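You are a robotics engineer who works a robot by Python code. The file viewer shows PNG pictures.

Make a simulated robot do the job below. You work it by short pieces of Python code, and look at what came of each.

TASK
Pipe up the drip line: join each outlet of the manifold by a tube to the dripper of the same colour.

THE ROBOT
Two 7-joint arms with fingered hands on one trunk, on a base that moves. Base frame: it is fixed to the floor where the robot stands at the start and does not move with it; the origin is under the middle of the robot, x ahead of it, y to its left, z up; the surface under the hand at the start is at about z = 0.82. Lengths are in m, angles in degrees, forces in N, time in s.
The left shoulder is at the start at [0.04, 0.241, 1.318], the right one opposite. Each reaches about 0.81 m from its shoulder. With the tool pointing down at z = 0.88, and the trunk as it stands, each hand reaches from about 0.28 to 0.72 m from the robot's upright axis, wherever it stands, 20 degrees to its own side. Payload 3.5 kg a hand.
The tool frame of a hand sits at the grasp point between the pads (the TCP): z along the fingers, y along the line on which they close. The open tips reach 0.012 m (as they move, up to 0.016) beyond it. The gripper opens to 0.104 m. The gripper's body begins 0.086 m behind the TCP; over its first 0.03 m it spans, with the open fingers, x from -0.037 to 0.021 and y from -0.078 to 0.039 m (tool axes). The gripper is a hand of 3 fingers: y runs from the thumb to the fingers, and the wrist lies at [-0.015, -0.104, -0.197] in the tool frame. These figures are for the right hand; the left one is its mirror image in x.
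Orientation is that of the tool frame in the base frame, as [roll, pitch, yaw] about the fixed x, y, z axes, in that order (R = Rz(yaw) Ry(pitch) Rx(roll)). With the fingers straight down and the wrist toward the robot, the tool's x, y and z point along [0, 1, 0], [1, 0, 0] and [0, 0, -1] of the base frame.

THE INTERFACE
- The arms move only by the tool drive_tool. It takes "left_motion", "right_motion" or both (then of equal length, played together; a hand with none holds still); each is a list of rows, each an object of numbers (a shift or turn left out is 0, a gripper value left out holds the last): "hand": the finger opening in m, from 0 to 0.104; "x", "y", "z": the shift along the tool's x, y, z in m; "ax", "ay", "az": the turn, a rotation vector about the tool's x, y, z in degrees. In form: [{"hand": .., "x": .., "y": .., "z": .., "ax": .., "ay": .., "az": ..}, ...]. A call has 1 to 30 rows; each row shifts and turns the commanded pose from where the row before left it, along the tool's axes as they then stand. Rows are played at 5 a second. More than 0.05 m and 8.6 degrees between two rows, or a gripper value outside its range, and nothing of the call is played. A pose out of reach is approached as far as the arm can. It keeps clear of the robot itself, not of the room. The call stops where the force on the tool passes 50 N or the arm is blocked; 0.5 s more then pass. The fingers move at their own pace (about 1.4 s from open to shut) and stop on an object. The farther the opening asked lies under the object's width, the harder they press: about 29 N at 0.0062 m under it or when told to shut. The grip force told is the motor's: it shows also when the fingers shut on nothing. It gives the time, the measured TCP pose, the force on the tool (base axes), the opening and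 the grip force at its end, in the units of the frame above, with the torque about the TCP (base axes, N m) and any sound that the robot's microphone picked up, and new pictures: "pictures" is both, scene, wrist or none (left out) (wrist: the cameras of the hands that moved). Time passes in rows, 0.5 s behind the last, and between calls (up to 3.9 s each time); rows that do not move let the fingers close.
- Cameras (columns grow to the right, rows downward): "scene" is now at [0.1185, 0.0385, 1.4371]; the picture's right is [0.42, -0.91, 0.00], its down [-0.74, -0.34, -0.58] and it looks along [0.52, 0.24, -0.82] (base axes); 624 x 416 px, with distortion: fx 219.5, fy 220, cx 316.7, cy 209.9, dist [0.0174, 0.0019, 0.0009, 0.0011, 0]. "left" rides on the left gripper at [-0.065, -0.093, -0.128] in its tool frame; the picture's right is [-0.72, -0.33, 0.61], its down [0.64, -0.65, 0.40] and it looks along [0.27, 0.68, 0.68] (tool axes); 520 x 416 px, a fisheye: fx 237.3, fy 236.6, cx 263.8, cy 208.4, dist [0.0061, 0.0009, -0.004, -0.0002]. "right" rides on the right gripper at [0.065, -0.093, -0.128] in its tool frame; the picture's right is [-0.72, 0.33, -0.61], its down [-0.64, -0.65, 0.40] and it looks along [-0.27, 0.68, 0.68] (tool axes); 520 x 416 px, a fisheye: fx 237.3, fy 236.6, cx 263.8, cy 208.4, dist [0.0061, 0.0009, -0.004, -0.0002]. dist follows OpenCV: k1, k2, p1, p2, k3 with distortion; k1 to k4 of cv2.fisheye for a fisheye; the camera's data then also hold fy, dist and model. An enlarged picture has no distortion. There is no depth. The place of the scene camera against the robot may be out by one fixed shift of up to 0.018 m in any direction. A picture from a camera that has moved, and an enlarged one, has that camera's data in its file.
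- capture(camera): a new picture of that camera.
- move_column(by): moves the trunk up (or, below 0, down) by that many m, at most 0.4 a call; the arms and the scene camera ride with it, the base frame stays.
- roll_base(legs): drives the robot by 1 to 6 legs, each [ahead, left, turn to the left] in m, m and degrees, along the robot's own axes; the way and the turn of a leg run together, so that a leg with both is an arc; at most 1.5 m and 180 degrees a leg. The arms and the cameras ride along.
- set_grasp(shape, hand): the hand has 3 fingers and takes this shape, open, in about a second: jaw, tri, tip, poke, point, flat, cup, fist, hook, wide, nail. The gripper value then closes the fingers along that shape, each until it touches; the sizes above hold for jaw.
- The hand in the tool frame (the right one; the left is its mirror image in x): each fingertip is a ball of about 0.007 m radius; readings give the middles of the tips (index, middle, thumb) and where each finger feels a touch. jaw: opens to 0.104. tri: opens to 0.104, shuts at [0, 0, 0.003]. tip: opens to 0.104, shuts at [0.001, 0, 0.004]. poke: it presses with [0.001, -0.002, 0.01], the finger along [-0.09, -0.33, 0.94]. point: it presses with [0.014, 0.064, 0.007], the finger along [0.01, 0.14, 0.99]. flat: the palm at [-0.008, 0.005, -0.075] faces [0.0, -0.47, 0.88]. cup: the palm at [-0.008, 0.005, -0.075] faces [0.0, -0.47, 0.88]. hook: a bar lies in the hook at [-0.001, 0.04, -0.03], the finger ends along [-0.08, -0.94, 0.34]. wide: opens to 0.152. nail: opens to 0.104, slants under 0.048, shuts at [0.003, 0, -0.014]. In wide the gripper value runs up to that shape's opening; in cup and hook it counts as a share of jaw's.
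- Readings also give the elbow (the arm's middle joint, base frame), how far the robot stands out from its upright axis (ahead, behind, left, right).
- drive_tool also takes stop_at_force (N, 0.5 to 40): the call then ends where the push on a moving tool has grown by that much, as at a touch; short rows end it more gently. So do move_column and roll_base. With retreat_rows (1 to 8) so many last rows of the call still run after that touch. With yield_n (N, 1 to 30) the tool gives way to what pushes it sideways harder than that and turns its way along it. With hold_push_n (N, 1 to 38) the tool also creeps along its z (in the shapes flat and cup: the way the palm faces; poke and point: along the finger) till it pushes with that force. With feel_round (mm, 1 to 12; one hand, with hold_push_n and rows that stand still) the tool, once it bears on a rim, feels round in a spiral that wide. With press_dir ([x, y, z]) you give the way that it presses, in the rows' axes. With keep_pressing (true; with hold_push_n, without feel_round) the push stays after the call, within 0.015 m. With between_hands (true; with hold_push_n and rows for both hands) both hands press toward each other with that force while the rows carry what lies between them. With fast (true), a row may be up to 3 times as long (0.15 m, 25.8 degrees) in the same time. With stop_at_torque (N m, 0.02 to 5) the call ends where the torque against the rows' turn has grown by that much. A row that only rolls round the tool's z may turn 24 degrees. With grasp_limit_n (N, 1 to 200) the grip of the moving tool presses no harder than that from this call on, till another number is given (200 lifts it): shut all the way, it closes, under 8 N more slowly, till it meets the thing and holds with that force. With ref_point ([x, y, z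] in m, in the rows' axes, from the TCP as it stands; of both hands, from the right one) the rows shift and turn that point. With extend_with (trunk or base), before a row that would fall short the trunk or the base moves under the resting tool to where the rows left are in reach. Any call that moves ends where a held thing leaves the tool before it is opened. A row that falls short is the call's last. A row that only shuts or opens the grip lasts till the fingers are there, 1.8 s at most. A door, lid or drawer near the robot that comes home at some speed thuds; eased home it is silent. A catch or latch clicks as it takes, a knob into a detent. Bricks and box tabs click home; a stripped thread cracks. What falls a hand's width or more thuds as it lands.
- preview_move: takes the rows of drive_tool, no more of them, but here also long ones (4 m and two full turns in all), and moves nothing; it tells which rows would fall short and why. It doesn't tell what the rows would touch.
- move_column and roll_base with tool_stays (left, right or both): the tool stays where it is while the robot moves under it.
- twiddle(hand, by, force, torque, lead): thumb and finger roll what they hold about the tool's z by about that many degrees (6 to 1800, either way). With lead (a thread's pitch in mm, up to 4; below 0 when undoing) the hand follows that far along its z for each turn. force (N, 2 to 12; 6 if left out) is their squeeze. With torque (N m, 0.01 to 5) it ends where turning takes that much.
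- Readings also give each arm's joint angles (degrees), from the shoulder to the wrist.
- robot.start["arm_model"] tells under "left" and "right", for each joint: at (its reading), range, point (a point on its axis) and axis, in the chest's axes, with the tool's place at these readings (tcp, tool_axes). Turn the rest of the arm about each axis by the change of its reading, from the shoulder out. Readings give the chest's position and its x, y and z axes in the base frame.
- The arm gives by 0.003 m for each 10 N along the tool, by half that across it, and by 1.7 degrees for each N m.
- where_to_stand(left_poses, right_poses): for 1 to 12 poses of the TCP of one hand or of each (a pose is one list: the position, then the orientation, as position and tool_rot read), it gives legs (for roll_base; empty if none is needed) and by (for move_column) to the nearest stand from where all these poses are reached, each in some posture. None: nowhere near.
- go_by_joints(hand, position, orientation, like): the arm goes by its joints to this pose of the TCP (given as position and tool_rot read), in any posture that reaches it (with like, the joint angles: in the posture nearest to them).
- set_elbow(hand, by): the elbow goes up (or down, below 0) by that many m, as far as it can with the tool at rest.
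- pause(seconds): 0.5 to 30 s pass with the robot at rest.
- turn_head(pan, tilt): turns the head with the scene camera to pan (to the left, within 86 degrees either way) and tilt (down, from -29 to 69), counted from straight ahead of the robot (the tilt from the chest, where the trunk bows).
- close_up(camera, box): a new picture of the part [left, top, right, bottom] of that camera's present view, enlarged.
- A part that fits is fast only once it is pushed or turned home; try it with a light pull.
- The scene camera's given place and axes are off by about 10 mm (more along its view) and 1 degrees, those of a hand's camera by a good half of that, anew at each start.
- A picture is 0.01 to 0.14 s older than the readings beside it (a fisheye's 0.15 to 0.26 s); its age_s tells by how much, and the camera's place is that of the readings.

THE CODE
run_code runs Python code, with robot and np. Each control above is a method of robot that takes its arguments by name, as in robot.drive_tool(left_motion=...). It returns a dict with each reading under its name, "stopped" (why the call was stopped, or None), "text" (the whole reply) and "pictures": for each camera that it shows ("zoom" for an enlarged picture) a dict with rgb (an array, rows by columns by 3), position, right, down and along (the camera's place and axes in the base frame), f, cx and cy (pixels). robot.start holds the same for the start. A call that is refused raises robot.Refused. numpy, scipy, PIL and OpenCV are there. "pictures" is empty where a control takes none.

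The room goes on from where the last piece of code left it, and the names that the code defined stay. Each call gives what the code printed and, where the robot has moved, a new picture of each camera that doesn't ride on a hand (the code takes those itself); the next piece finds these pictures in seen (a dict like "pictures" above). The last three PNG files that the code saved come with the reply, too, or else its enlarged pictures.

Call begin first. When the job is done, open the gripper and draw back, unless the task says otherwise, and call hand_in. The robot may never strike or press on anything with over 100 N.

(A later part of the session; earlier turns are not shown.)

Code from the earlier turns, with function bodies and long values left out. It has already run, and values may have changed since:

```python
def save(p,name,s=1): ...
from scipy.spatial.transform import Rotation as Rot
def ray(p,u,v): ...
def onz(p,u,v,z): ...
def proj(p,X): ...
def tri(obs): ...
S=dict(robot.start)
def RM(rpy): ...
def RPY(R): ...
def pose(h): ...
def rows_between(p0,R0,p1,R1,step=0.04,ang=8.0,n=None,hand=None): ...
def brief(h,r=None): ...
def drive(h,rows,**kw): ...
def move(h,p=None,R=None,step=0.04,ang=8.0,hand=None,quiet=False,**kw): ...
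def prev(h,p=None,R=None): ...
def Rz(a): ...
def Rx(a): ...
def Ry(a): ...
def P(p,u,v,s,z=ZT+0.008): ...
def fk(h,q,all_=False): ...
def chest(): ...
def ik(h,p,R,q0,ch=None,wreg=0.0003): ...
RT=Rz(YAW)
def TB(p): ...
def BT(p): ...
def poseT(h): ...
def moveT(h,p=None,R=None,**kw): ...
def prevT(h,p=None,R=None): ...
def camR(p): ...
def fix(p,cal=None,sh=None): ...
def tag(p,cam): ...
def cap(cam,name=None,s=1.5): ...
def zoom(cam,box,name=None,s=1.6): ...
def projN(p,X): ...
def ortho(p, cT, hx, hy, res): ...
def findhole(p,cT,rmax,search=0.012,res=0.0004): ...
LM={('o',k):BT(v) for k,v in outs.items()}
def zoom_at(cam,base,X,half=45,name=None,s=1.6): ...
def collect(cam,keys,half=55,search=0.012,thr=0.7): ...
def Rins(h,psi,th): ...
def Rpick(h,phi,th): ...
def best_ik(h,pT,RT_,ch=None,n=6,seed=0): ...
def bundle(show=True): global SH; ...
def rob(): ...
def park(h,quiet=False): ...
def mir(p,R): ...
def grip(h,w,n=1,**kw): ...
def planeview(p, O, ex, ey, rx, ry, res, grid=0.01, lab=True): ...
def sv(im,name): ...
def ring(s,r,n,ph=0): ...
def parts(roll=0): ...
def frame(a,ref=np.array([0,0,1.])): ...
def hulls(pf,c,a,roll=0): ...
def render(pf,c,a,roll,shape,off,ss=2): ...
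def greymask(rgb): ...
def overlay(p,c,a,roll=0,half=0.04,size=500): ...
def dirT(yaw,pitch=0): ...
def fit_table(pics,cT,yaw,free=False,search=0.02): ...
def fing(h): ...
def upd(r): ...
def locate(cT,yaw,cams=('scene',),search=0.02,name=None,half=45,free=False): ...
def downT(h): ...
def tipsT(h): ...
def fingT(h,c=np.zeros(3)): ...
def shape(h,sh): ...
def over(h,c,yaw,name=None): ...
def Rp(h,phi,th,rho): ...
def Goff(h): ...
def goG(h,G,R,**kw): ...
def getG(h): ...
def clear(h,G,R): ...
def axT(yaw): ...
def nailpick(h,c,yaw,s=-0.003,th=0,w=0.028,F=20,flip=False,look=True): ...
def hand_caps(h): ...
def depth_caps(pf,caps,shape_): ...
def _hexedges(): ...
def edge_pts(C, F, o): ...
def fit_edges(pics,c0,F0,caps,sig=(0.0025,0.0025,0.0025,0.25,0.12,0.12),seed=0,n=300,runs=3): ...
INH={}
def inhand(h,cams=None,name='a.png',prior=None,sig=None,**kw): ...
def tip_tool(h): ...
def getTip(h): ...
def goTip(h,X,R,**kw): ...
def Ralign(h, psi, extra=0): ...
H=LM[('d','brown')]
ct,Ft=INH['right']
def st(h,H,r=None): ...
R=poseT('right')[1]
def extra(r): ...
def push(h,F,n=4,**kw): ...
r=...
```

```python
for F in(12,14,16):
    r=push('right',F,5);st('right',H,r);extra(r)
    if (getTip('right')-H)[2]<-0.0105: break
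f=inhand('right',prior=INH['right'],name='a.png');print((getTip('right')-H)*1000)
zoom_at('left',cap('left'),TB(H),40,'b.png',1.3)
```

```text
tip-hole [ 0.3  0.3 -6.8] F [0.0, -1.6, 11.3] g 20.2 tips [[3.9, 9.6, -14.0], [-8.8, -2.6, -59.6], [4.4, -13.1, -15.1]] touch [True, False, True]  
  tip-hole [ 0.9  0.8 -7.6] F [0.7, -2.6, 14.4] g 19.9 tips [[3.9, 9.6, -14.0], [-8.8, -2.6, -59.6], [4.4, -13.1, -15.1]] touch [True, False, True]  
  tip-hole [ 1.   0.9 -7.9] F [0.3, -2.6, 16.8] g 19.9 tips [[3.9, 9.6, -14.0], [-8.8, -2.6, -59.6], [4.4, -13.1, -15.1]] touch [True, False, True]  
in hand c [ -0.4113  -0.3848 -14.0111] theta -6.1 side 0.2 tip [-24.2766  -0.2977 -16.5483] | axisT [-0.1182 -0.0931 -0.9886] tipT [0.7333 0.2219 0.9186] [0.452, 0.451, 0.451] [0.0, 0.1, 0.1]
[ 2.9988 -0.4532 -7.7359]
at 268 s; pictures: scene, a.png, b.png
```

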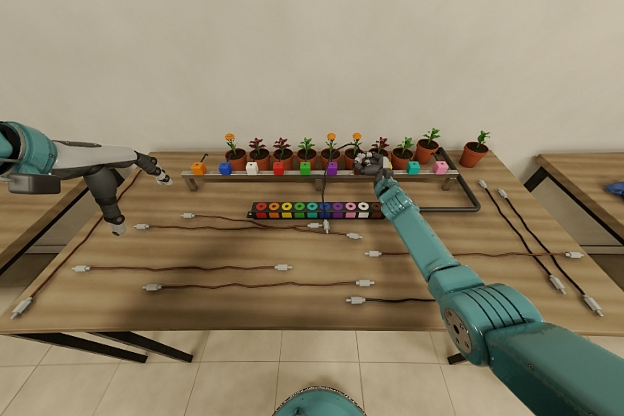

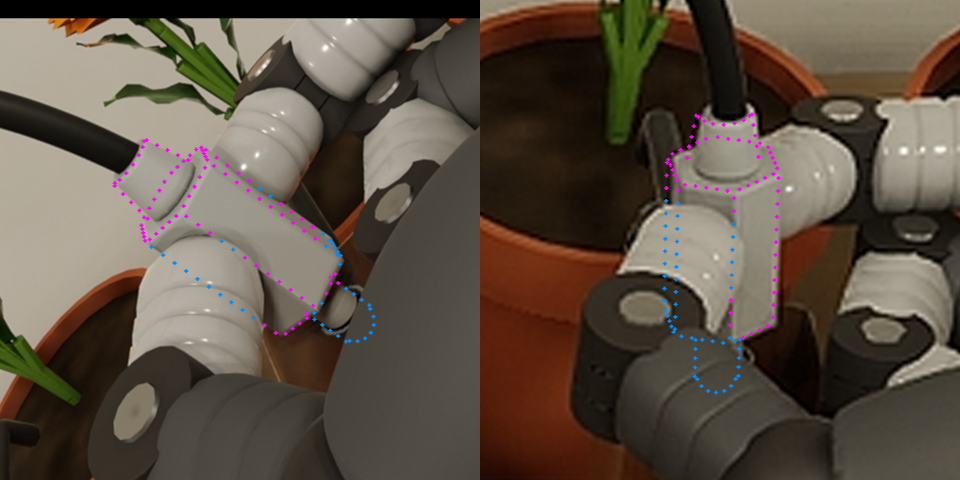

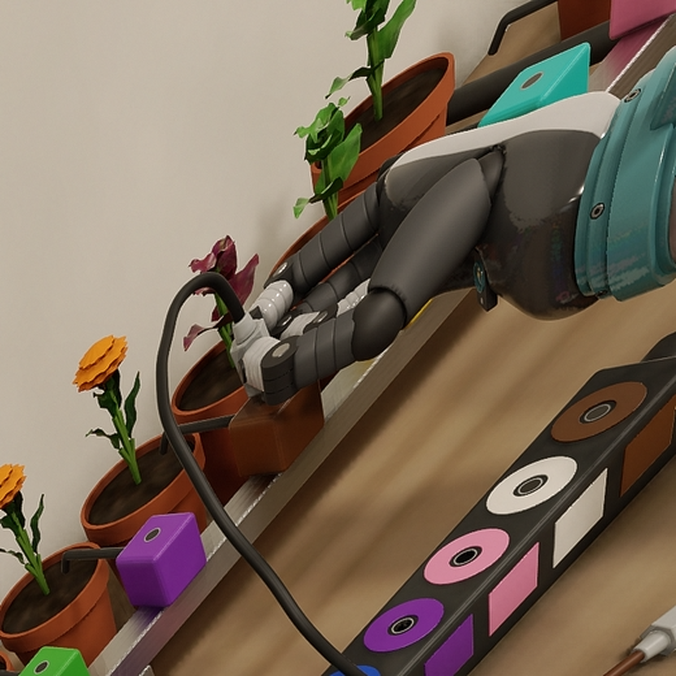

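```python
def turn_about(h,rvT,n,F=None,pt=None,**kw):
    p,R=poseT(h);w=R.T@np.array(rvT,float)/n
    rows=[dict(ax=float(w[0]),ay=float(w[1]),az=float(w[2]))]*n
    ref=[float(x) for x in (tip_tool(h)-0.005*INH[h][1][:,0] if pt is None else pt)]
    if F: kw.update(hold_push_n=F,press_dir=downT(h))
    return upd(robot.drive_tool(**{h+'_motion':rows+[{}]*2},ref_point=ref,**kw))
for i in range(2):
    a=poseT('right')[1]@INH['right'][1][:,0];v=np.degrees(np.cross(a,[0,0,-1.]));v=v/np.linalg.norm(v)*min(3.5,np.linalg.norm(v))
    r=turn_about('right',v,4,F=12);st('right',H,r);extra(r);print(poseT('right')[1]@INH['right'][1][:,0],S['right_wrist_torque'])
f=inhand('right',prior=INH['right'],name='a.png');print((getTip('right')-H)*1000)
zoom_at('left',cap('left'),TB(H),40,'b.png',1.3)
```

```text
tip-hole [ 3.4  0.4 -6.9] F [-1.5, -0.4, 12.3] g 19.7 tips [[3.9, 9.6, -14.0], [-8.8, -2.6, -59.6], [3.7, -13.2, -14.3]] touch [True, True, True]  
[-0.0772 -0.0678 -0.9947] [-0.63, 0.15, -0.06]
  tip-hole [ 4.1  0.6 -5.7] F [-3.8, -1.4, 12.6] g 19.9 tips [[3.9, 9.6, -14.0], [-8.8, -2.6, -59.6], [2.5, -13.2, -15.5]] touch [True, True, True]  
[-0.0365 -0.0484 -0.9982] [-1.23, 0.24, -0.14]
in hand c [ -1.6004  -2.2963 -15.6987] theta -5.7 side -0.7 tip [-25.4791  -2.5977 -18.089 ] | axisT [-0.0448 -0.0332 -0.9984] tipT [0.7317 0.2234 0.9193] [0.38, 0.38, 0.38] [0.0, 0.0, 0.0]
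[ 1.4365  0.9551 -6.9745]
at 271 s; pictures: scene, a.png, b.png
```

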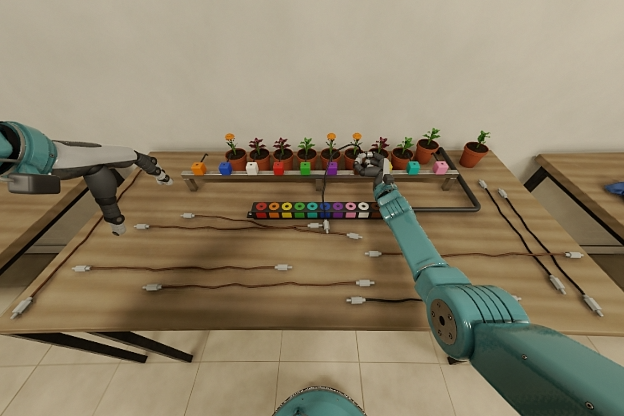

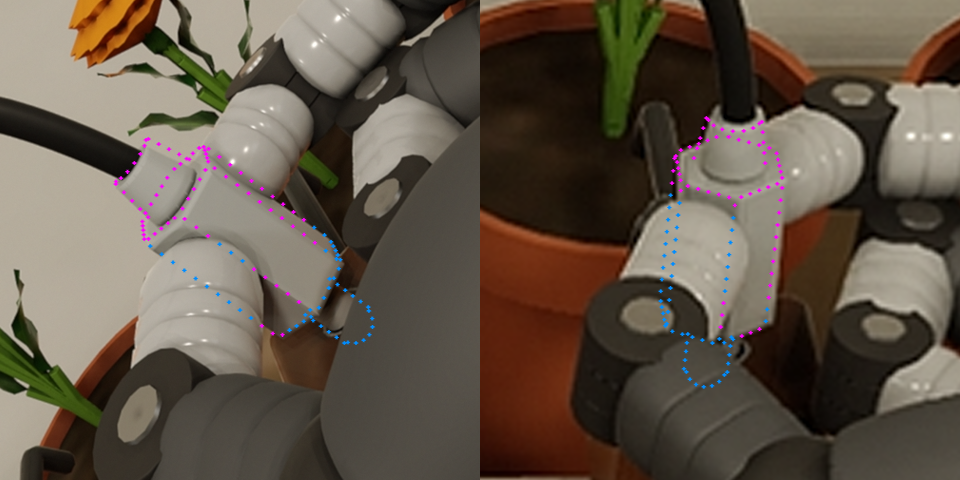

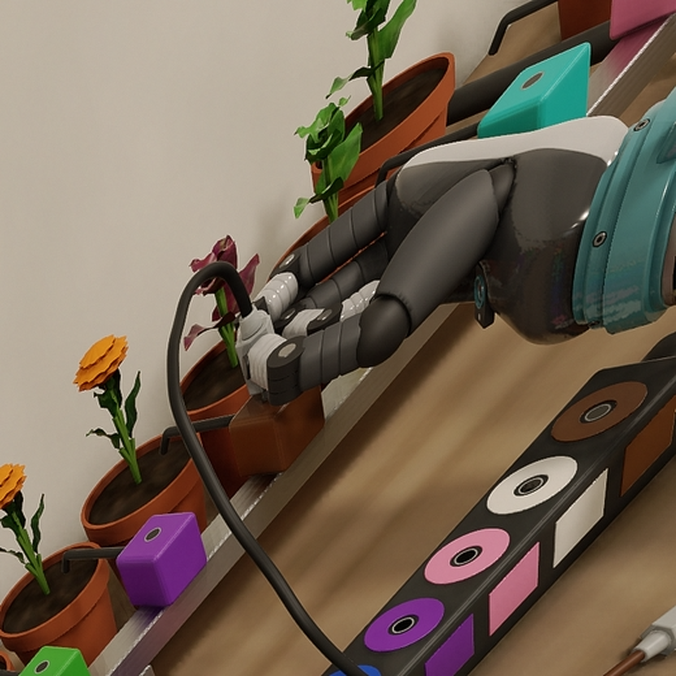

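```python
def st(h,H,r=None):
    F=BT(S[h+'_wrist_force']);M=BT(S[h+'_wrist_torque']);p,R=poseT(h);a=R@INH[h][1][:,0]
    off=''
    if F[2]>2.5:
        Mt=M+np.cross(p-getTip(h),F);off=' lever mm %s'%np.round(np.array([-Mt[1],Mt[0]])/F[2]*1000)
    print('  tip-hole',np.round((getTip(h)-H)*1000,1),'tilt',np.round(np.degrees(a[:2]),1),'F',F.round(1),off,'g',S[h+'_grasp_force'],'touch',''.join('x' if t is not None else '-' for t in S.get(h+'_touch') or []),((r or {}).get('stopped') or '')[:75])
    if r: extra(r)
r=turn_about('right',6*np.array([-np.sin(np.radians(50)),np.cos(np.radians(50)),0]),4,F=5);st('right',H,r)
p,R=poseT('right');X=getTip('right')
for d in(-10,-20,-30):
    R2=Rz(d)@R;print(d,prevT('right',X-R2@tip_tool('right'),R2)['text'][:200].split('\n')[0])
print(S['right_joint angles'])
r=push('right',12,5);st('right',H,r)
```

```text
tip-hole [-1.  -0.6 -8.1] tilt [-6.  -4.3] F [-0.7 -0.4  4.8]  lever mm [ 9. 12.] g 19.5 touch x-x 
-10 every row is in reach
-20 every row is in reach
-30 every row is in reach
[43.9, 0.2, -11.1, 46.4, -37.8, 6.9, 134.3]
  tip-hole [-0.1 -1.1 -9.3] tilt [-5.6 -4.4] F [-2.  -0.6 10.8]  lever mm [ 9. -0.] g 19.9 touch x-x
at 274 s; pictures: scene
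```

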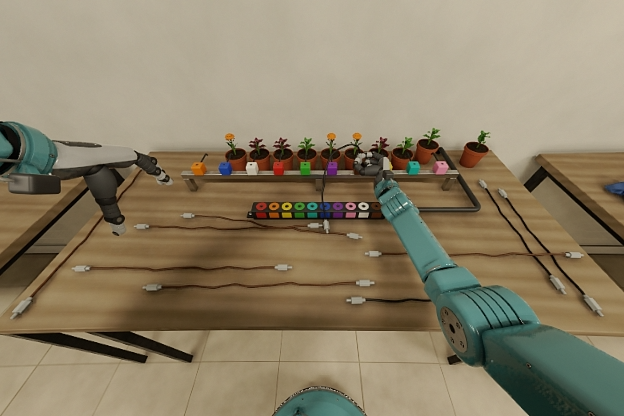

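```python
r=turn_about('right',[0,0,-25],7,F=6);st('right',H,r);print(S['right_joint angles'])
r=push('right',12,5);st('right',H,r)
a=poseT('right')[1]@INH['right'][1][:,0];v=np.degrees(np.cross(a,[0,0,-1.]));v=v/np.linalg.norm(v)*3
r=turn_about('right',v,4,F=12);st('right',H,r)
r=push('right',17,5);st('right',H,r)
f=inhand('right',prior=INH['right'],name='a.png');print((getTip('right')-H)*1000)
zoom_at('left',cap('left'),TB(H),40,'b.png',1.3)
```

```text
tip-hole [ 0.7  0.9 -9.2] tilt [-6.8 -2.3] F [-1.4 -0.   7.1]  lever mm [14.  6.] g 20.4 touch x-x 
   >> right hand out of reach, approached as far as the arm can: row 5 (row 5: the arm would meet the robot's body; short by 0.0 m and 1.0 degrees)
[45.9, -23.9, 33.8, 47.3, -46.5, 11.1, 97.5]
  tip-hole [ 0.7  0.1 -9.9] tilt [-6.7 -2.5] F [-0.8  0.9 10.8]  lever mm [ 6. -0.] g 20.1 touch x-x 
  tip-hole [ 0.7 -0.3 -9.5] tilt [-4.3 -1.7] F [-1.1 -0.1 11.9]  lever mm [ 0. -8.] g 20.2 touch xxx 
  tip-hole [ 1.  -0.5 -9.9] tilt [-3.9 -1.8] F [-3.7 -2.9 17.3]  lever mm [ 1. -5.] g 19.8 touch xxx 
in hand c [  0.5623  -2.585  -15.1761] theta -4.6 side -1.8 tip [-23.3506  -3.3194 -17.0819] | axisT [-0.0615 -0.0061 -0.9981] tipT [0.7317 0.223  0.9185] [0.436, 0.435, 0.435] [0.0, 0.0, 0.1]
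[ 1.3995  0.5977 -7.7678]
at 280 s; pictures: scene, a.png, b.png
```

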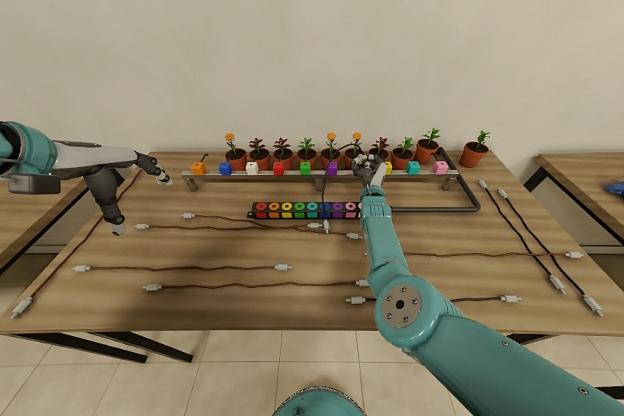

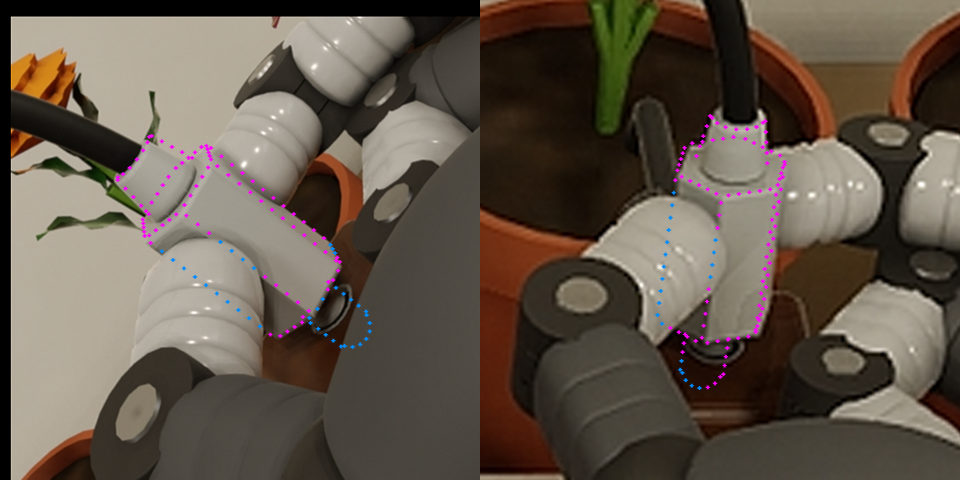

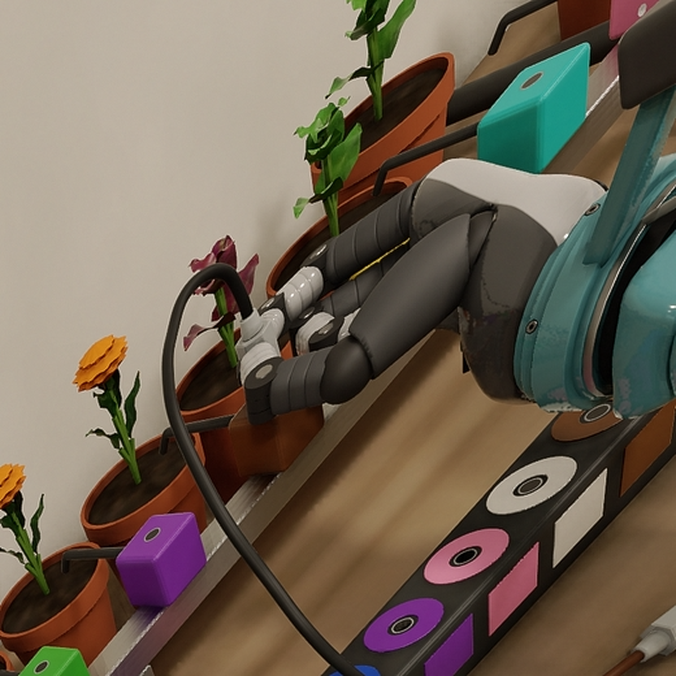

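```python
r=push('right',1,6);st('right',H,r)
for i in range(5):
    p,R=poseT('right');w=R.T@np.array([0,0,0.001])
    r=upd(robot.drive_tool(right_motion=[dict(x=float(w[0]),y=float(w[1]),z=float(w[2])),{},{},{}]));st('right',H,r)
    if S['right_wrist_force'][2]<-4: break
f=inhand('right',prior=INH['right'],name='a.png');print((getTip('right')-H)*1000)
```

```text
tip-hole [ 1.   1.5 -7.4] tilt [-3.8  0. ] F [-1.1 -0.2  0.6]  g 20.3 touch xxx 
  tip-hole [ 0.1 -0.4 -8. ] tilt [-3.9  0.1] F [-1.3  0.7 -1.3]  g 19.9 touch x-x 
  tip-hole [-0.2 -0.8 -7.7] tilt [-3.9  0.4] F [-1.3  2.7 -2.6]  g 20.2 touch x-x 
  tip-hole [-0.2  0.1 -5. ] tilt [-3.9  0.2] F [-1.2  1.5 -1.6]  g 19.7 touch x-x 
  tip-hole [-0.3 -0.3 -4.7] tilt [-3.9  0.3] F [-0.5  2.7 -2.3]  g 19.6 touch x-x 
  tip-hole [ 0.5  2.3 -2.4] tilt [-3.8  0.2] F [0.2 1.4 0.5]  g 19.9 touch x-x 
in hand c [ -0.5316  -0.8937 -15.4086] theta -4.4 side 2.2 tip [-24.443   0.016 -17.258] | axisT [-0.0281 -0.0532 -0.9982] tipT [0.7324 0.2218 0.9227] [0.413, 0.412, 0.41] [0.0, 0.1, 0.4]
[ 2.1433 -0.5876 -3.5638]
at 286 s; pictures: scene, a.png
```

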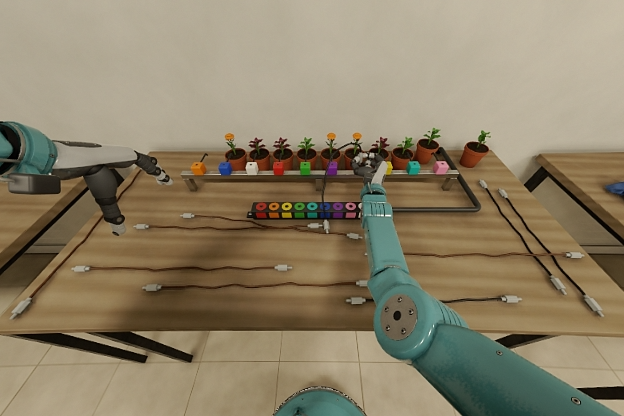

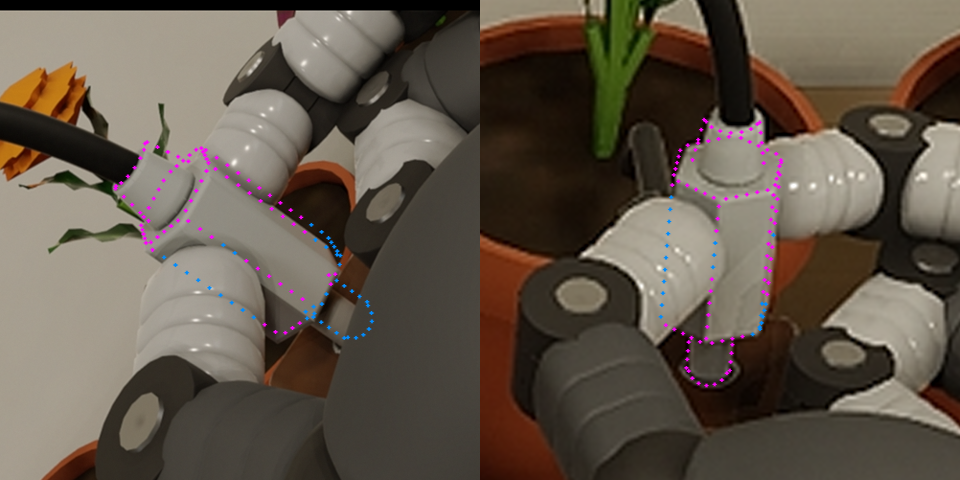

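```python
def nudge(h,dT,n=2,**kw):
    p,R=poseT(h);w=R.T@np.array(dT,float)
    return upd(robot.drive_tool(**{h+'_motion':[dict(x=float(w[0]),y=float(w[1]),z=float(w[2]))]+[{}]*n},**kw))
r=turn_about('right',2*np.array([-np.sin(np.radians(25)),np.cos(np.radians(25)),0]),2);st('right',H,r)
for i in range(14):
    F=BT(S['right_wrist_force']);r=nudge('right',np.r_[np.clip(F[:2]*0.00015,-0.0005,0.0005),-0.001],3);st('right',H,r)
    if S['right_wrist_force'][2]>21 or r['stopped']: break
f=inhand('right',prior=INH['right'],name='a.png');print((getTip('right')-H)*1000)
```

```text
tip-hole [ 1.  -1.6 -3.2] tilt [-3.3 -3.8] F [-1.   1.3  1.4]  g 20.1 touch x-x 
  tip-hole [ 0.9 -1.7 -3.3] tilt [-3.3 -3.8] F [0.1 2.1 2.7]  lever mm [ 6. -8.] g 19.8 touch x-x 
  tip-hole [ 1.6 -1.  -5. ] tilt [-3.3 -3.8] F [0.5 1.9 2.7]  lever mm [-5. -9.] g 20.0 touch x-x 
  tip-hole [ 1.8 -0.8 -5.5] tilt [-3.3 -3.8] F [-0.5  1.5  3.8]  lever mm [19.  2.] g 19.7 touch x-x 
  tip-hole [ 1.4 -2.4 -6.8] tilt [-3.3 -3.8] F [-0.5  0.6  3.9]  lever mm [11.  9.] g 20.5 touch x-x 
  tip-hole [ 1.5 -1.6 -7.7] tilt [-3.3 -3.8] F [-1.1  1.6  3.9]  lever mm [19. -3.] g 20.0 touch x-x 
  tip-hole [ 1.5 -1.8 -8. ] tilt [-3.3 -3.9] F [-1.4  0.7  5.6]  lever mm [5. 0.] g 19.5 touch x-x 
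  tip-hole [ 1.6 -1.6 -8. ] tilt [-3.3 -3.9] F [-0.9  0.4  5.9]  lever mm [10.  6.] g 20.0 touch x-x 
  tip-hole [ 0.3 -1.1 -8.1] tilt [-3.1 -4. ] F [-0.5  0.3  6.9]  lever mm [5. 2.] g 19.5 touch x-x 
  tip-hole [ 0.5 -1.1 -8.5] tilt [-3.1 -3.8] F [-1.1  1.2  8.2]  lever mm [ 0. -2.] g 19.6 touch x-x 
  tip-hole [ 1.4 -1.8 -8.1] tilt [-3.1 -3.9] F [-0.1  0.1 10.1]  lever mm [5. 4.] g 19.6 touch x-x 
  tip-hole [ 1.6 -1.9 -8.3] tilt [-3.1 -3.8] F [-0.5  1.2  9.1]  lever mm [ 4. -3.] g 19.8 touch xxx 
  tip-hole [ 1.5 -2.  -8.6] tilt [-3.  -3.8] F [-1.2 -0.3 10.9]  lever mm [5. 1.] g 20.5 touch xxx 
  tip-hole [ 0.9 -2.4 -8.5] tilt [-3. -4.] F [-0.1  0.1 10.6]  lever mm [-1. -0.] g 19.8 touch xxx 
  tip-hole [ 0.9 -2.4 -8.4] tilt [-3. -4.] F [-0.9  0.8 12.6]  lever mm [2. 2.] g 20.6 touch xxx 
in hand c [  0.3153  -2.6171 -14.3105] theta -3.1 side -1.0 tip [-23.6451  -3.0253 -15.6268] | axisT [-0.0637 -0.0124 -0.9979] tipT [0.731  0.2234 0.9187] [0.41, 0.409, 0.406] [0.0, 0.1, 0.5]
[ 0.6617  1.0374 -7.638 ]
at 300 s; pictures: scene, a.png
```

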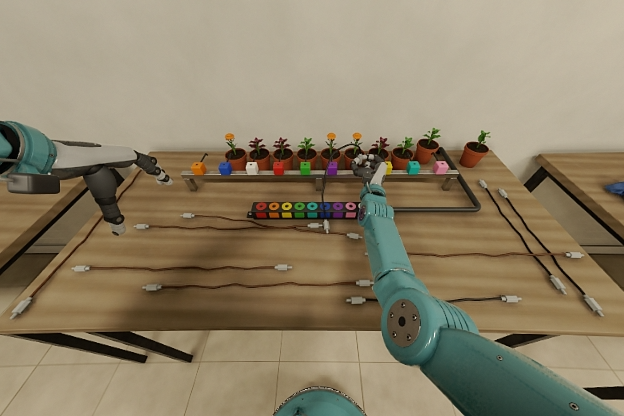

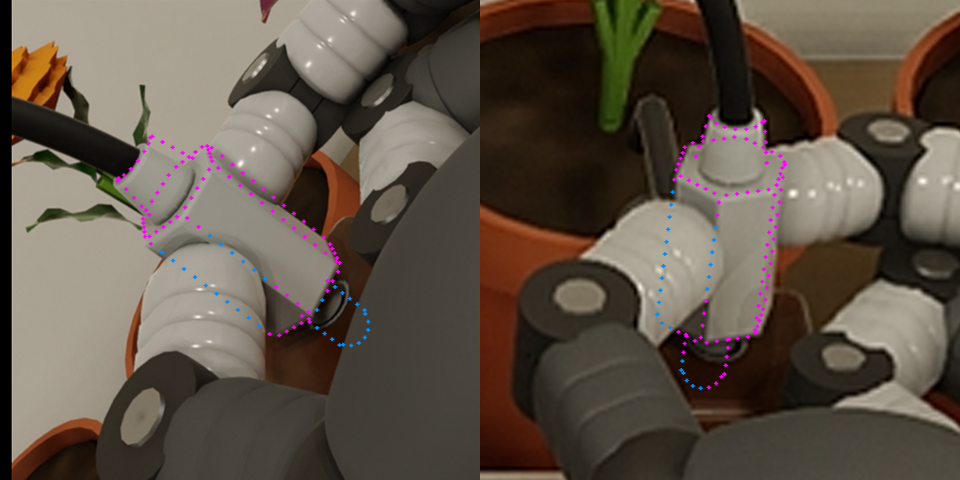

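```python
r=turn_about('right',2.5*np.array([-np.sin(np.radians(25)),np.cos(np.radians(25)),0]),2,F=10);st('right',H,r)
r=grip('right',0.0,2,grasp_limit_n=28);st('right',H,r)
for F in(15,18,21,24,27):
    r=push('right',F,5);st('right',H,r)
    if (getTip('right')-H)[2]<-0.0115 or r['stopped'] or 'click' in r['text']: break
f=inhand('right',prior=INH['right'],name='a.png');print((getTip('right')-H)*1000)
```

```text
tip-hole [ 0.5  0.8 -9.7] tilt [-5.9 -1.6] F [-0.4 -1.4 10.5]  lever mm [8. 3.] g 20.0 touch xxx 
  tip-hole [ 0.6  1.  -9.7] tilt [-5.9 -1.6] F [ 0.9 -1.3 10.1]  lever mm [3. 0.] g 27.3 touch xxx 
  tip-hole [  0.9   0.8 -10.2] tilt [-5.6 -1.7] F [ 0.  -1.8 14.4]  lever mm [1. 1.] g 28.4 touch xxx 
  tip-hole [  1.2   0.5 -10.1] tilt [-5.8 -2. ] F [-1.4 -0.5 17.2]  lever mm [-2. -6.] g 28.4 touch xxx 
  tip-hole [  1.3   0.4 -10.3] tilt [-5.8 -2.1] F [-1.6 -1.5 20.1]  lever mm [-4. -8.] g 28.3 touch xxx 
  tip-hole [  1.4   0.2 -10.3] tilt [-5.6 -2.3] F [-1.7 -1.4 24.6]  lever mm [ -3. -10.] g 28.3 touch xxx 
  tip-hole [  1.7  -0.1 -10.6] tilt [-5.5 -2.3] F [-5.7 -0.7 26.8]  lever mm [-3. -9.] g 28.3 touch xxx 
in hand c [  3.8066  -4.1792 -16.7815] theta -1.1 side -2.1 tip [-20.1723  -5.0645 -17.2603] | axisT [-0.0777 -0.0056 -0.997 ] tipT [0.7297 0.2232 0.9193] [0.402, 0.402, 0.401] [0.0, 0.1, 0.4]
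[-0.6399  0.7978 -7.0064]
at 307 s; pictures: scene, a.png
```

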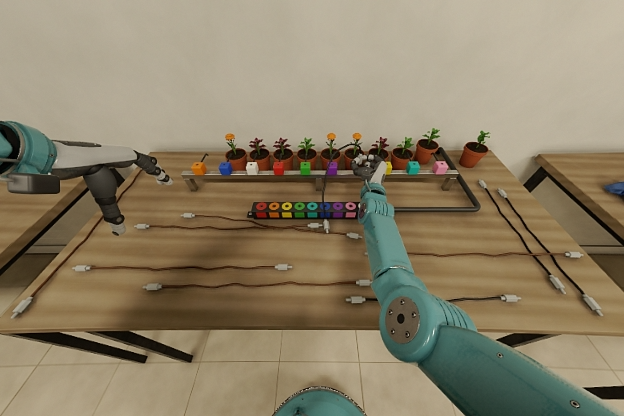

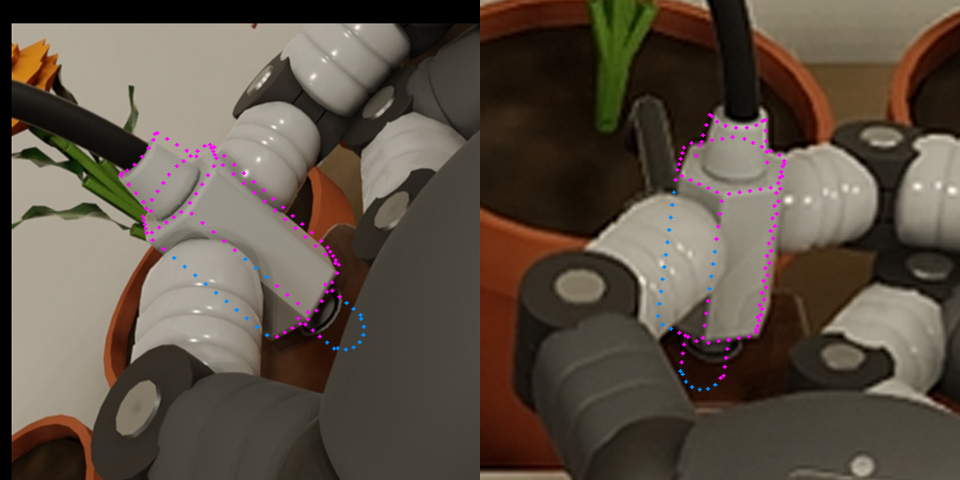

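```python
r=push('right',2,8);st('right',H,r)
r=grip('right',0.026,3,grasp_limit_n=200);st('right',H,r)
p,R=poseT('right');moveT('right',p-0.035*R[:,2]+[0,0,0.008],R,step=0.012);upd(robot.pause(seconds=1))
zr=zoom_at('right',cap('right'),TB(H+[0,0,0.012]),40);zs=zoom_at('scene',cap('scene'),TB(H+[0,0,0.012]),52);zl=zoom_at('left',cap('left'),TB(H+[0,0,0.012]),40)
F0=np.array([[0,0,-1.],R[:,1]*[1,1,0],np.cross([0,0,-1.],R[:,1]*[1,1,0])]).T;F0[:,1:]/=np.linalg.norm(F0[:,1])
f=fit_edges([zr,zs,zl],TB(H+[0,0,0.016]),RT@F0,hand_caps('right'));print((BT(f['c'])-H)*1000,BT(f['F'][:,0]),f['scores'],f['spread']);sv(f['img'],'a.png')
save(zr,'b.png',1.5)
```

```text
tip-hole [-0.7  2.6 -5.1] tilt [-5.   0.4] F [-0.  -1.9  2.2]  g 28.2 touch xxx 
  tip-hole [-2.5  4.1 -6.7] tilt [-5.4  0.2] F [-2.9 -1.2  3.6]  lever mm [  9. -11.] g 0.1 touch -x- 
right: p=[0.6565, 0.3574, 0.9481] rpy=[-161.1, -86.6, 25.7] F=[0.4, -0.4, -0.9] w=0.0265 g=0.0 q=[41.3, 12.7, -42.4, 65.9, 122.4, 35.2, -0.2]
[ 0.0079  1.2267 16.3963] [-0.0231 -0.0626 -0.9978] [0.488, 0.488, 0.488] [0.0, 0.0, 0.0]
at 316 s; pictures: scene, a.png, b.png
```

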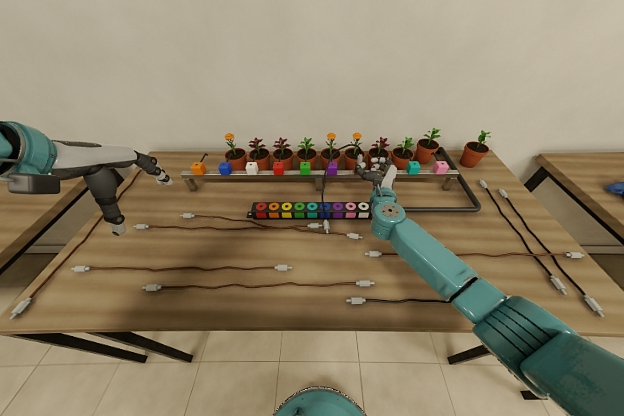

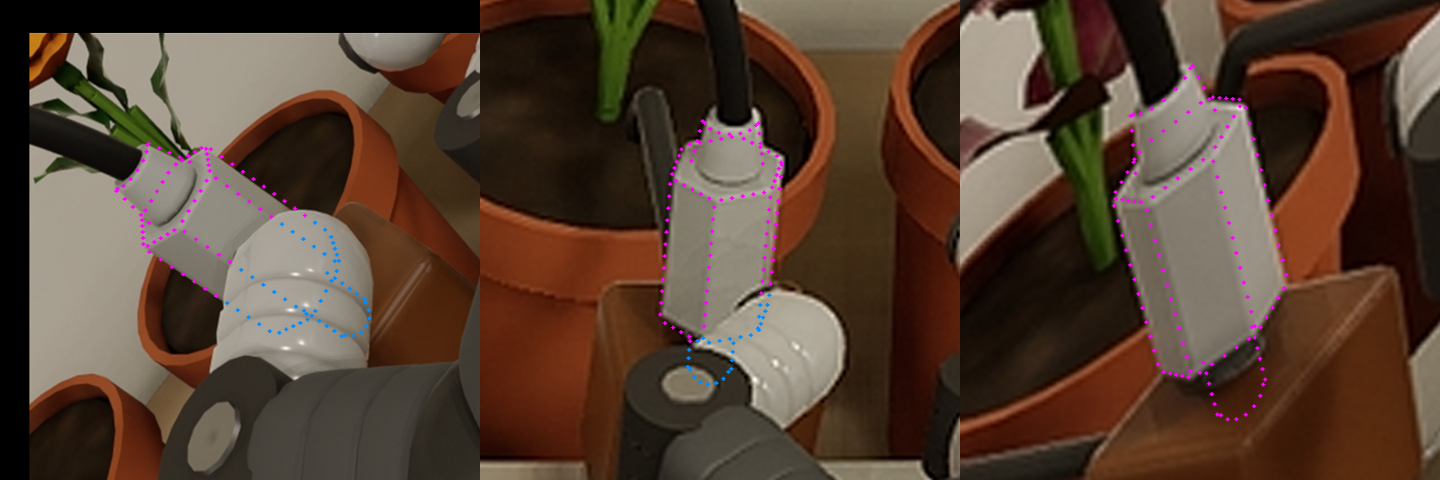

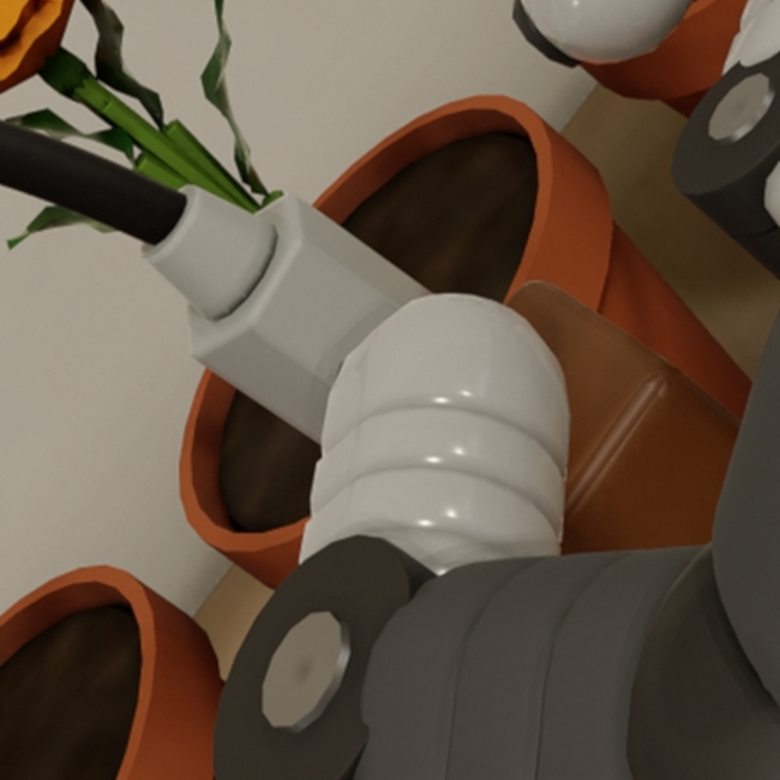

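```python
cT=BT(f['c']);FT=RT.T@f['F'];vy=np.degrees(np.arctan2(FT[1,1],FT[0,1]));print('vertex heading',vy)
psi=[p_ for p_ in (vy+30+90+60*np.arange(-6,6)) if 30<=p_<90][0];print(psi)
p,R=poseT('right');moveT('right',p-0.04*R[:,2]+[0,0,0.05],R,step=0.03)
shape('right','tip');grip('right',0.03,2)
R=Rins('right',psi,45);G=cT+[0,0,0.003]
print(prevT('right',G-0.05*R[:,2],R)['text'][:200])
goG('right',G-0.05*R[:,2]-0.02*axT(psi),R);goG('right',G-0.025*axT(psi),R,step=0.02,stop_at_force=4)
goG('right',G,R,step=0.008,stop_at_force=4);fingT('right',cT)
zr=zoom_at('right',cap('right'),TB(cT),50);zs=zoom_at('scene',cap('scene'),TB(cT),52)
sv(np.hstack([overlay(zr,f['c'],f['F'][:,0]),overlay(zs,f['c'],f['F'][:,0])]),'a.png')
```

```text
vertex heading -79.254597554729
40.745402445271
right: p=[0.6293, 0.3292, 0.9998] rpy=[-161.7, -86.5, 26.3] F=[-0.6, -0.8, 0.5] w=0.0265 g=0.3 q=[37.4, 21.5, -41.2, 87.0, 138.9, 42.5, -16.2]
right hand would fall short: row 3, 4, 5, 6 (row 3: joint 5 at its end (1 is at the shoulder); short by 0.002 m and 3.0 degrees; another posture of the arm reaches the last pose; with extend_with the 
right: p=[0.6303, 0.3276, 0.9941] rpy=[-179.9, -71.0, 47.6] F=[-0.7, -0.1, 0.0] w=0.0325 g=0.1 q=[39.7, 22.3, -37.1, 91.5, 163.8, 49.0, -48.4]
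right: p=[0.6312, 0.3304, 0.9866] rpy=[178.4, -67.7, 49.1] F=[-0.1, -0.1, 0.6] w=0.0325 g=0.1 q=[31.7, 2.1, -12.6, 90.4, 163.8, 44.9, -81.5]
right: p=[0.6664, 0.3672, 0.9508] rpy=[179.6, -45.9, 52.7] F=[-0.3, 0.1, 0.1] w=0.0325 g=0.1 q=[47.2, -6.7, -8.3, 68.5, 163.3, 55.5, -101.0]
  w 0.0325 g 0.1 F [-0.3, 0.1, 0.1] | idx [13.7, -18.4, 5.8] None | mid  None | th [-15.8, 16.1, 6.0] None
at 325 s; pictures: scene, a.png
```

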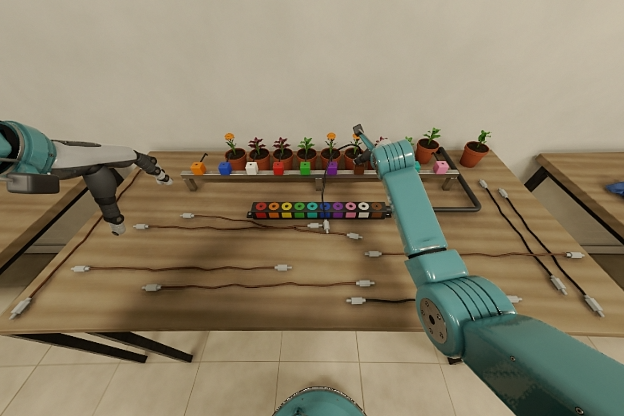

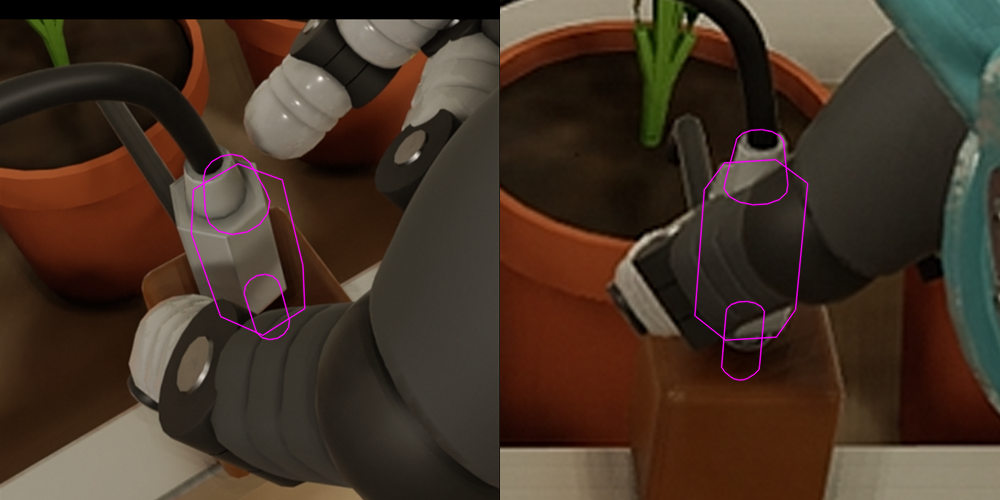

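```python
upd(robot.pause(seconds=0.5))
zr=zoom_at('right',cap('right'),TB(cT),50);zs=zoom_at('scene',cap('scene'),TB(cT),52);zl=zoom_at('left',cap('left'),TB(cT),40)
f2=fit_edges([zr,zs,zl],f['c'],f['F'],hand_caps('right'),sig=(0.002,0.002,0.002,0.15,0.08,0.08));c2=BT(f2['c']);print((c2-H)*1000,BT(f2['F'][:,0]),f2['scores']);sv(f2['img'],'a.png')
R=poseT('right')[1];goG('right',c2+[0,0,0.003]+0.0005*axT(psi),R,step=0.004,stop_at_force=4);fingT('right',c2)
r=grip('right',0.0,4,grasp_limit_n=8);fingT('right',c2)
r=grip('right',0.0,4,grasp_limit_n=20);fingT('right',c2)
r=grip('right',0.0,4,grasp_limit_n=200);fingT('right',c2);print(r['stopped'])
p,R=pose('right');f3=inhand('right',cams=('right','scene','left'),prior=(R.T@(f2['c']-p),R.T@f2['F']),name='b.png')
```

```text
[-1.1884  3.3883 17.1926] [ 0.0395 -0.138  -0.9896] [0.29, 0.283, 0.282]
right: p=[0.6641, 0.3716, 0.9483] rpy=[179.6, -45.9, 52.6] F=[0.5, 0.1, -0.9] w=0.0325 g=0.1 q=[47.1, -6.2, -10.0, 68.3, 163.4, 55.6, -99.3]
  w 0.0325 g 0.1 F [0.5, 0.1, -0.9] | idx [13.6, -15.8, 2.5] None | mid  None | th [-15.9, 18.7, 2.7] None
  w 0.0134 g 8.2 F [-0.5, 0.2, -0.1] | idx [10.9, -10.4, 1.5] [8.1, -6.9, 1.5] | mid  None | th [-6.0, 6.4, 4.0] [-2.0, 2.3, 2.7]
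  w 0.0134 g 19.9 F [-0.2, -0.5, 0.2] | idx [11.7, -10.1, 3.1] [9.5, -7.6, 2.9] | mid  None | th [-4.5, 5.7, 2.9] [-0.5, 2.8, 3.4]
  w 0.0119 g 28.9 F [-0.4, -0.1, 1.0] | idx [11.5, -10.7, 3.1] [8.4, -7.6, 2.9] | mid  None | th [-4.4, 5.1, 2.1] [-0.7, 2.9, 4.0]
None
in hand c [-2.8502  3.0885  4.1156] theta 41.7 side -0.3 tip [-20.7563   2.9682  20.0956] | axisT [-0.0322 -0.0255 -0.9992] tipT [0.7304 0.2225 0.9191] [0.351, 0.35, 0.35] [0.0, 0.6, 0.5]
at 331 s; pictures: scene, a.png, b.png
```

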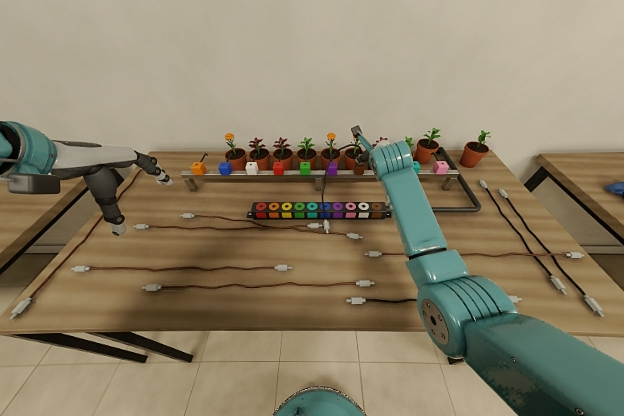

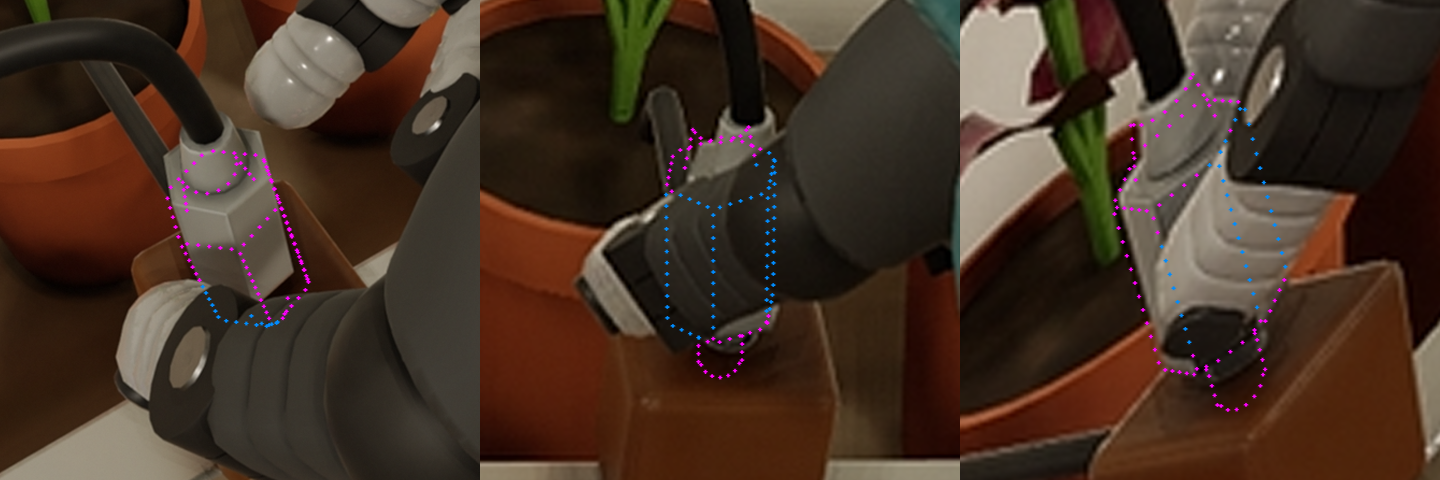

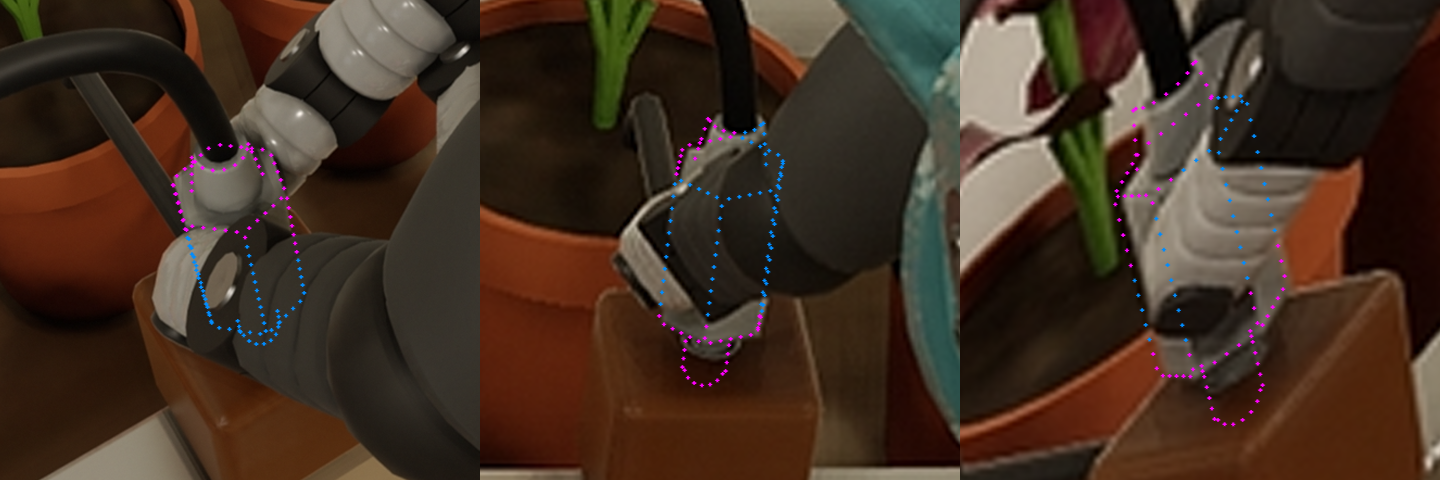

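```python
for F in(8,14,19,24,29):
    r=push('right',F,5);st('right',H,r);fingT('right',c2)
    if (getTip('right')-H)[2]<-0.0125 or r['stopped'] or 'click' in r['text']: break
f3=inhand('right',cams=('right','scene','left'),prior=INH['right'],name='b.png');print((getTip('right')-H)*1000)
```

```text
tip-hole [-0.3  0.8 -7.4] tilt [-1.2 -1.4] F [ 0.4 -0.7  8.1]  lever mm [0. 5.] g 29.4 touch x-x 
  w 0.0118 g 29.4 F [0.5, -0.6, 8.1] | idx [10.8, -10.0, 3.0] [8.5, -6.4, 3.9] | mid  None | th [-3.9, 6.1, 3.9] [-1.4, 3.5, 3.5]
  tip-hole [  1.3  -0.6 -12.6] tilt [-1.2 -1.3] F [-0.9 -1.7  9.7]  lever mm [4. 4.] g 28.9 touch x-x 
   >> heard: snap
  w 0.0118 g 28.9 F [-0.5, -1.8, 9.7] | idx [12.4, -11.5, -2.2] [9.9, -8.6, -1.8] | mid  None | th [-2.0, 5.2, -0.8] [-0.4, 3.0, -0.4]
in hand c [-2.1169  2.6558  3.6432] theta 40.9 side 0.6 tip [-20.2445   2.9089  19.3698] | axisT [-0.0209 -0.0442 -0.9988] tipT [0.7315 0.2217 0.9146] [0.359, 0.359, 0.357] [0.0, 0.0, 0.5]
[  1.1721  -0.6843 -11.6893]
at 334 s; pictures: scene, b.png
```

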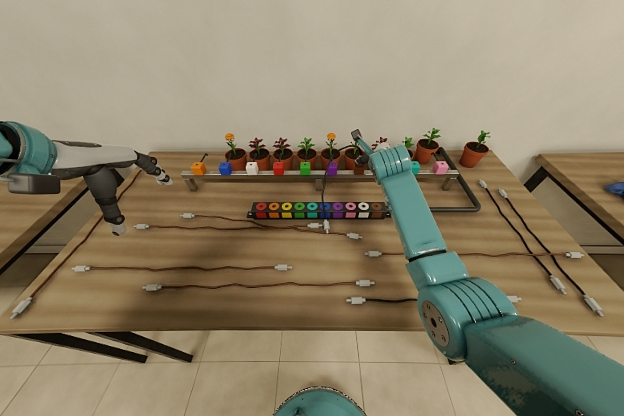

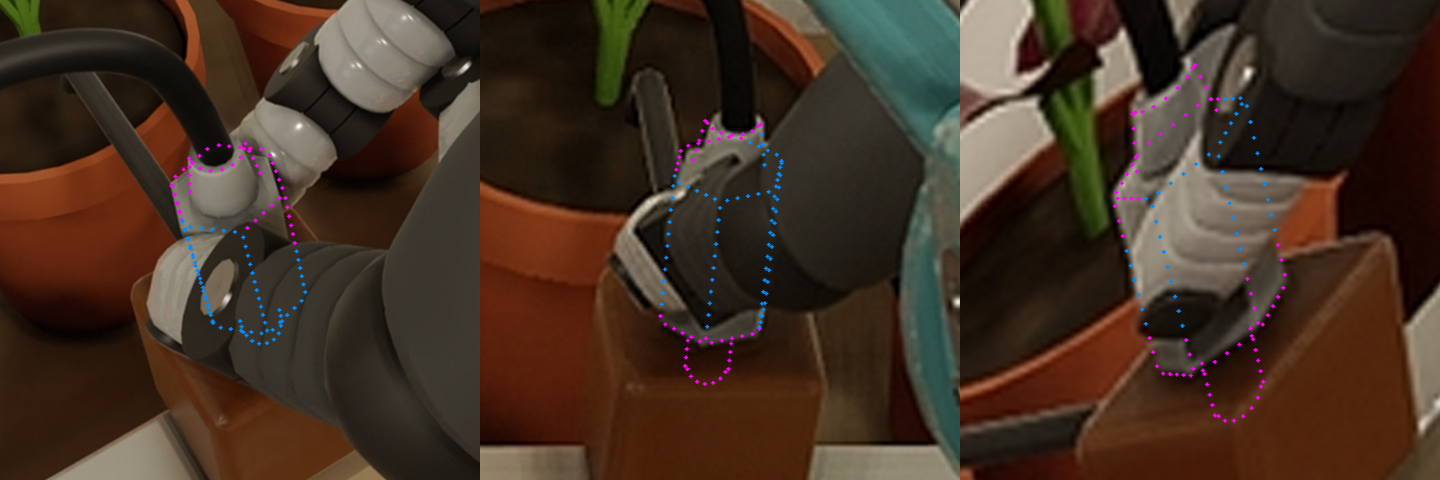

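```python
def pulltest(h,H,F=4):
    up=[-x for x in downT(h)]
    r=upd(robot.drive_tool(**{h+'_motion':[{}]*4},hold_push_n=1,press_dir=downT(h)))
    w=np.array(up)*0.0015
    r=upd(robot.drive_tool(**{h+'_motion':[dict(x=float(w[0]),y=float(w[1]),z=float(w[2]))]*4},stop_at_force=F));st(h,H,r);return r
r=pulltest('right',H,5)
r=grip('right',0.03,3);st('right',H,r)
p,R=poseT('right');moveT('right',p-0.03*axT(psi)+[0,0,0.01],R,step=0.012)
moveT('right',p-0.10*axT(psi)+[0,0,0.06],R,step=0.03)
zs=zoom_at('scene',cap('scene'),TB(H+[0,0,0.012]),52,'a.png',1.2)
```

```text
tip-hole [-1.9 -0.1 -8.7] tilt [-2.1 -2.7] F [ 0.  0. -2.]  g 29.0 touch x-x 
  tip-hole [-1.1 -1.  -5.7] tilt [-1.8 -2.8] F [-0.1  0.1  0.4]  g 0.1 touch  
right: p=[0.648, 0.3471, 0.9581] rpy=[179.7, -45.9, 52.6] F=[0.2, -0.1, -0.1] w=0.0316 g=0.0 q=[42.3, -6.9, -5.4, 78.4, 164.4, 59.6, -106.3]
right: p=[0.6036, 0.2912, 1.0077] rpy=[179.5, -45.9, 52.7] F=[-0.5, -0.5, -0.1] w=0.0316 g=0.0 q=[37.7, -15.9, 9.4, 100.7, 164.2, 72.0, -127.8]
at 340 s; pictures: scene, a.png
```

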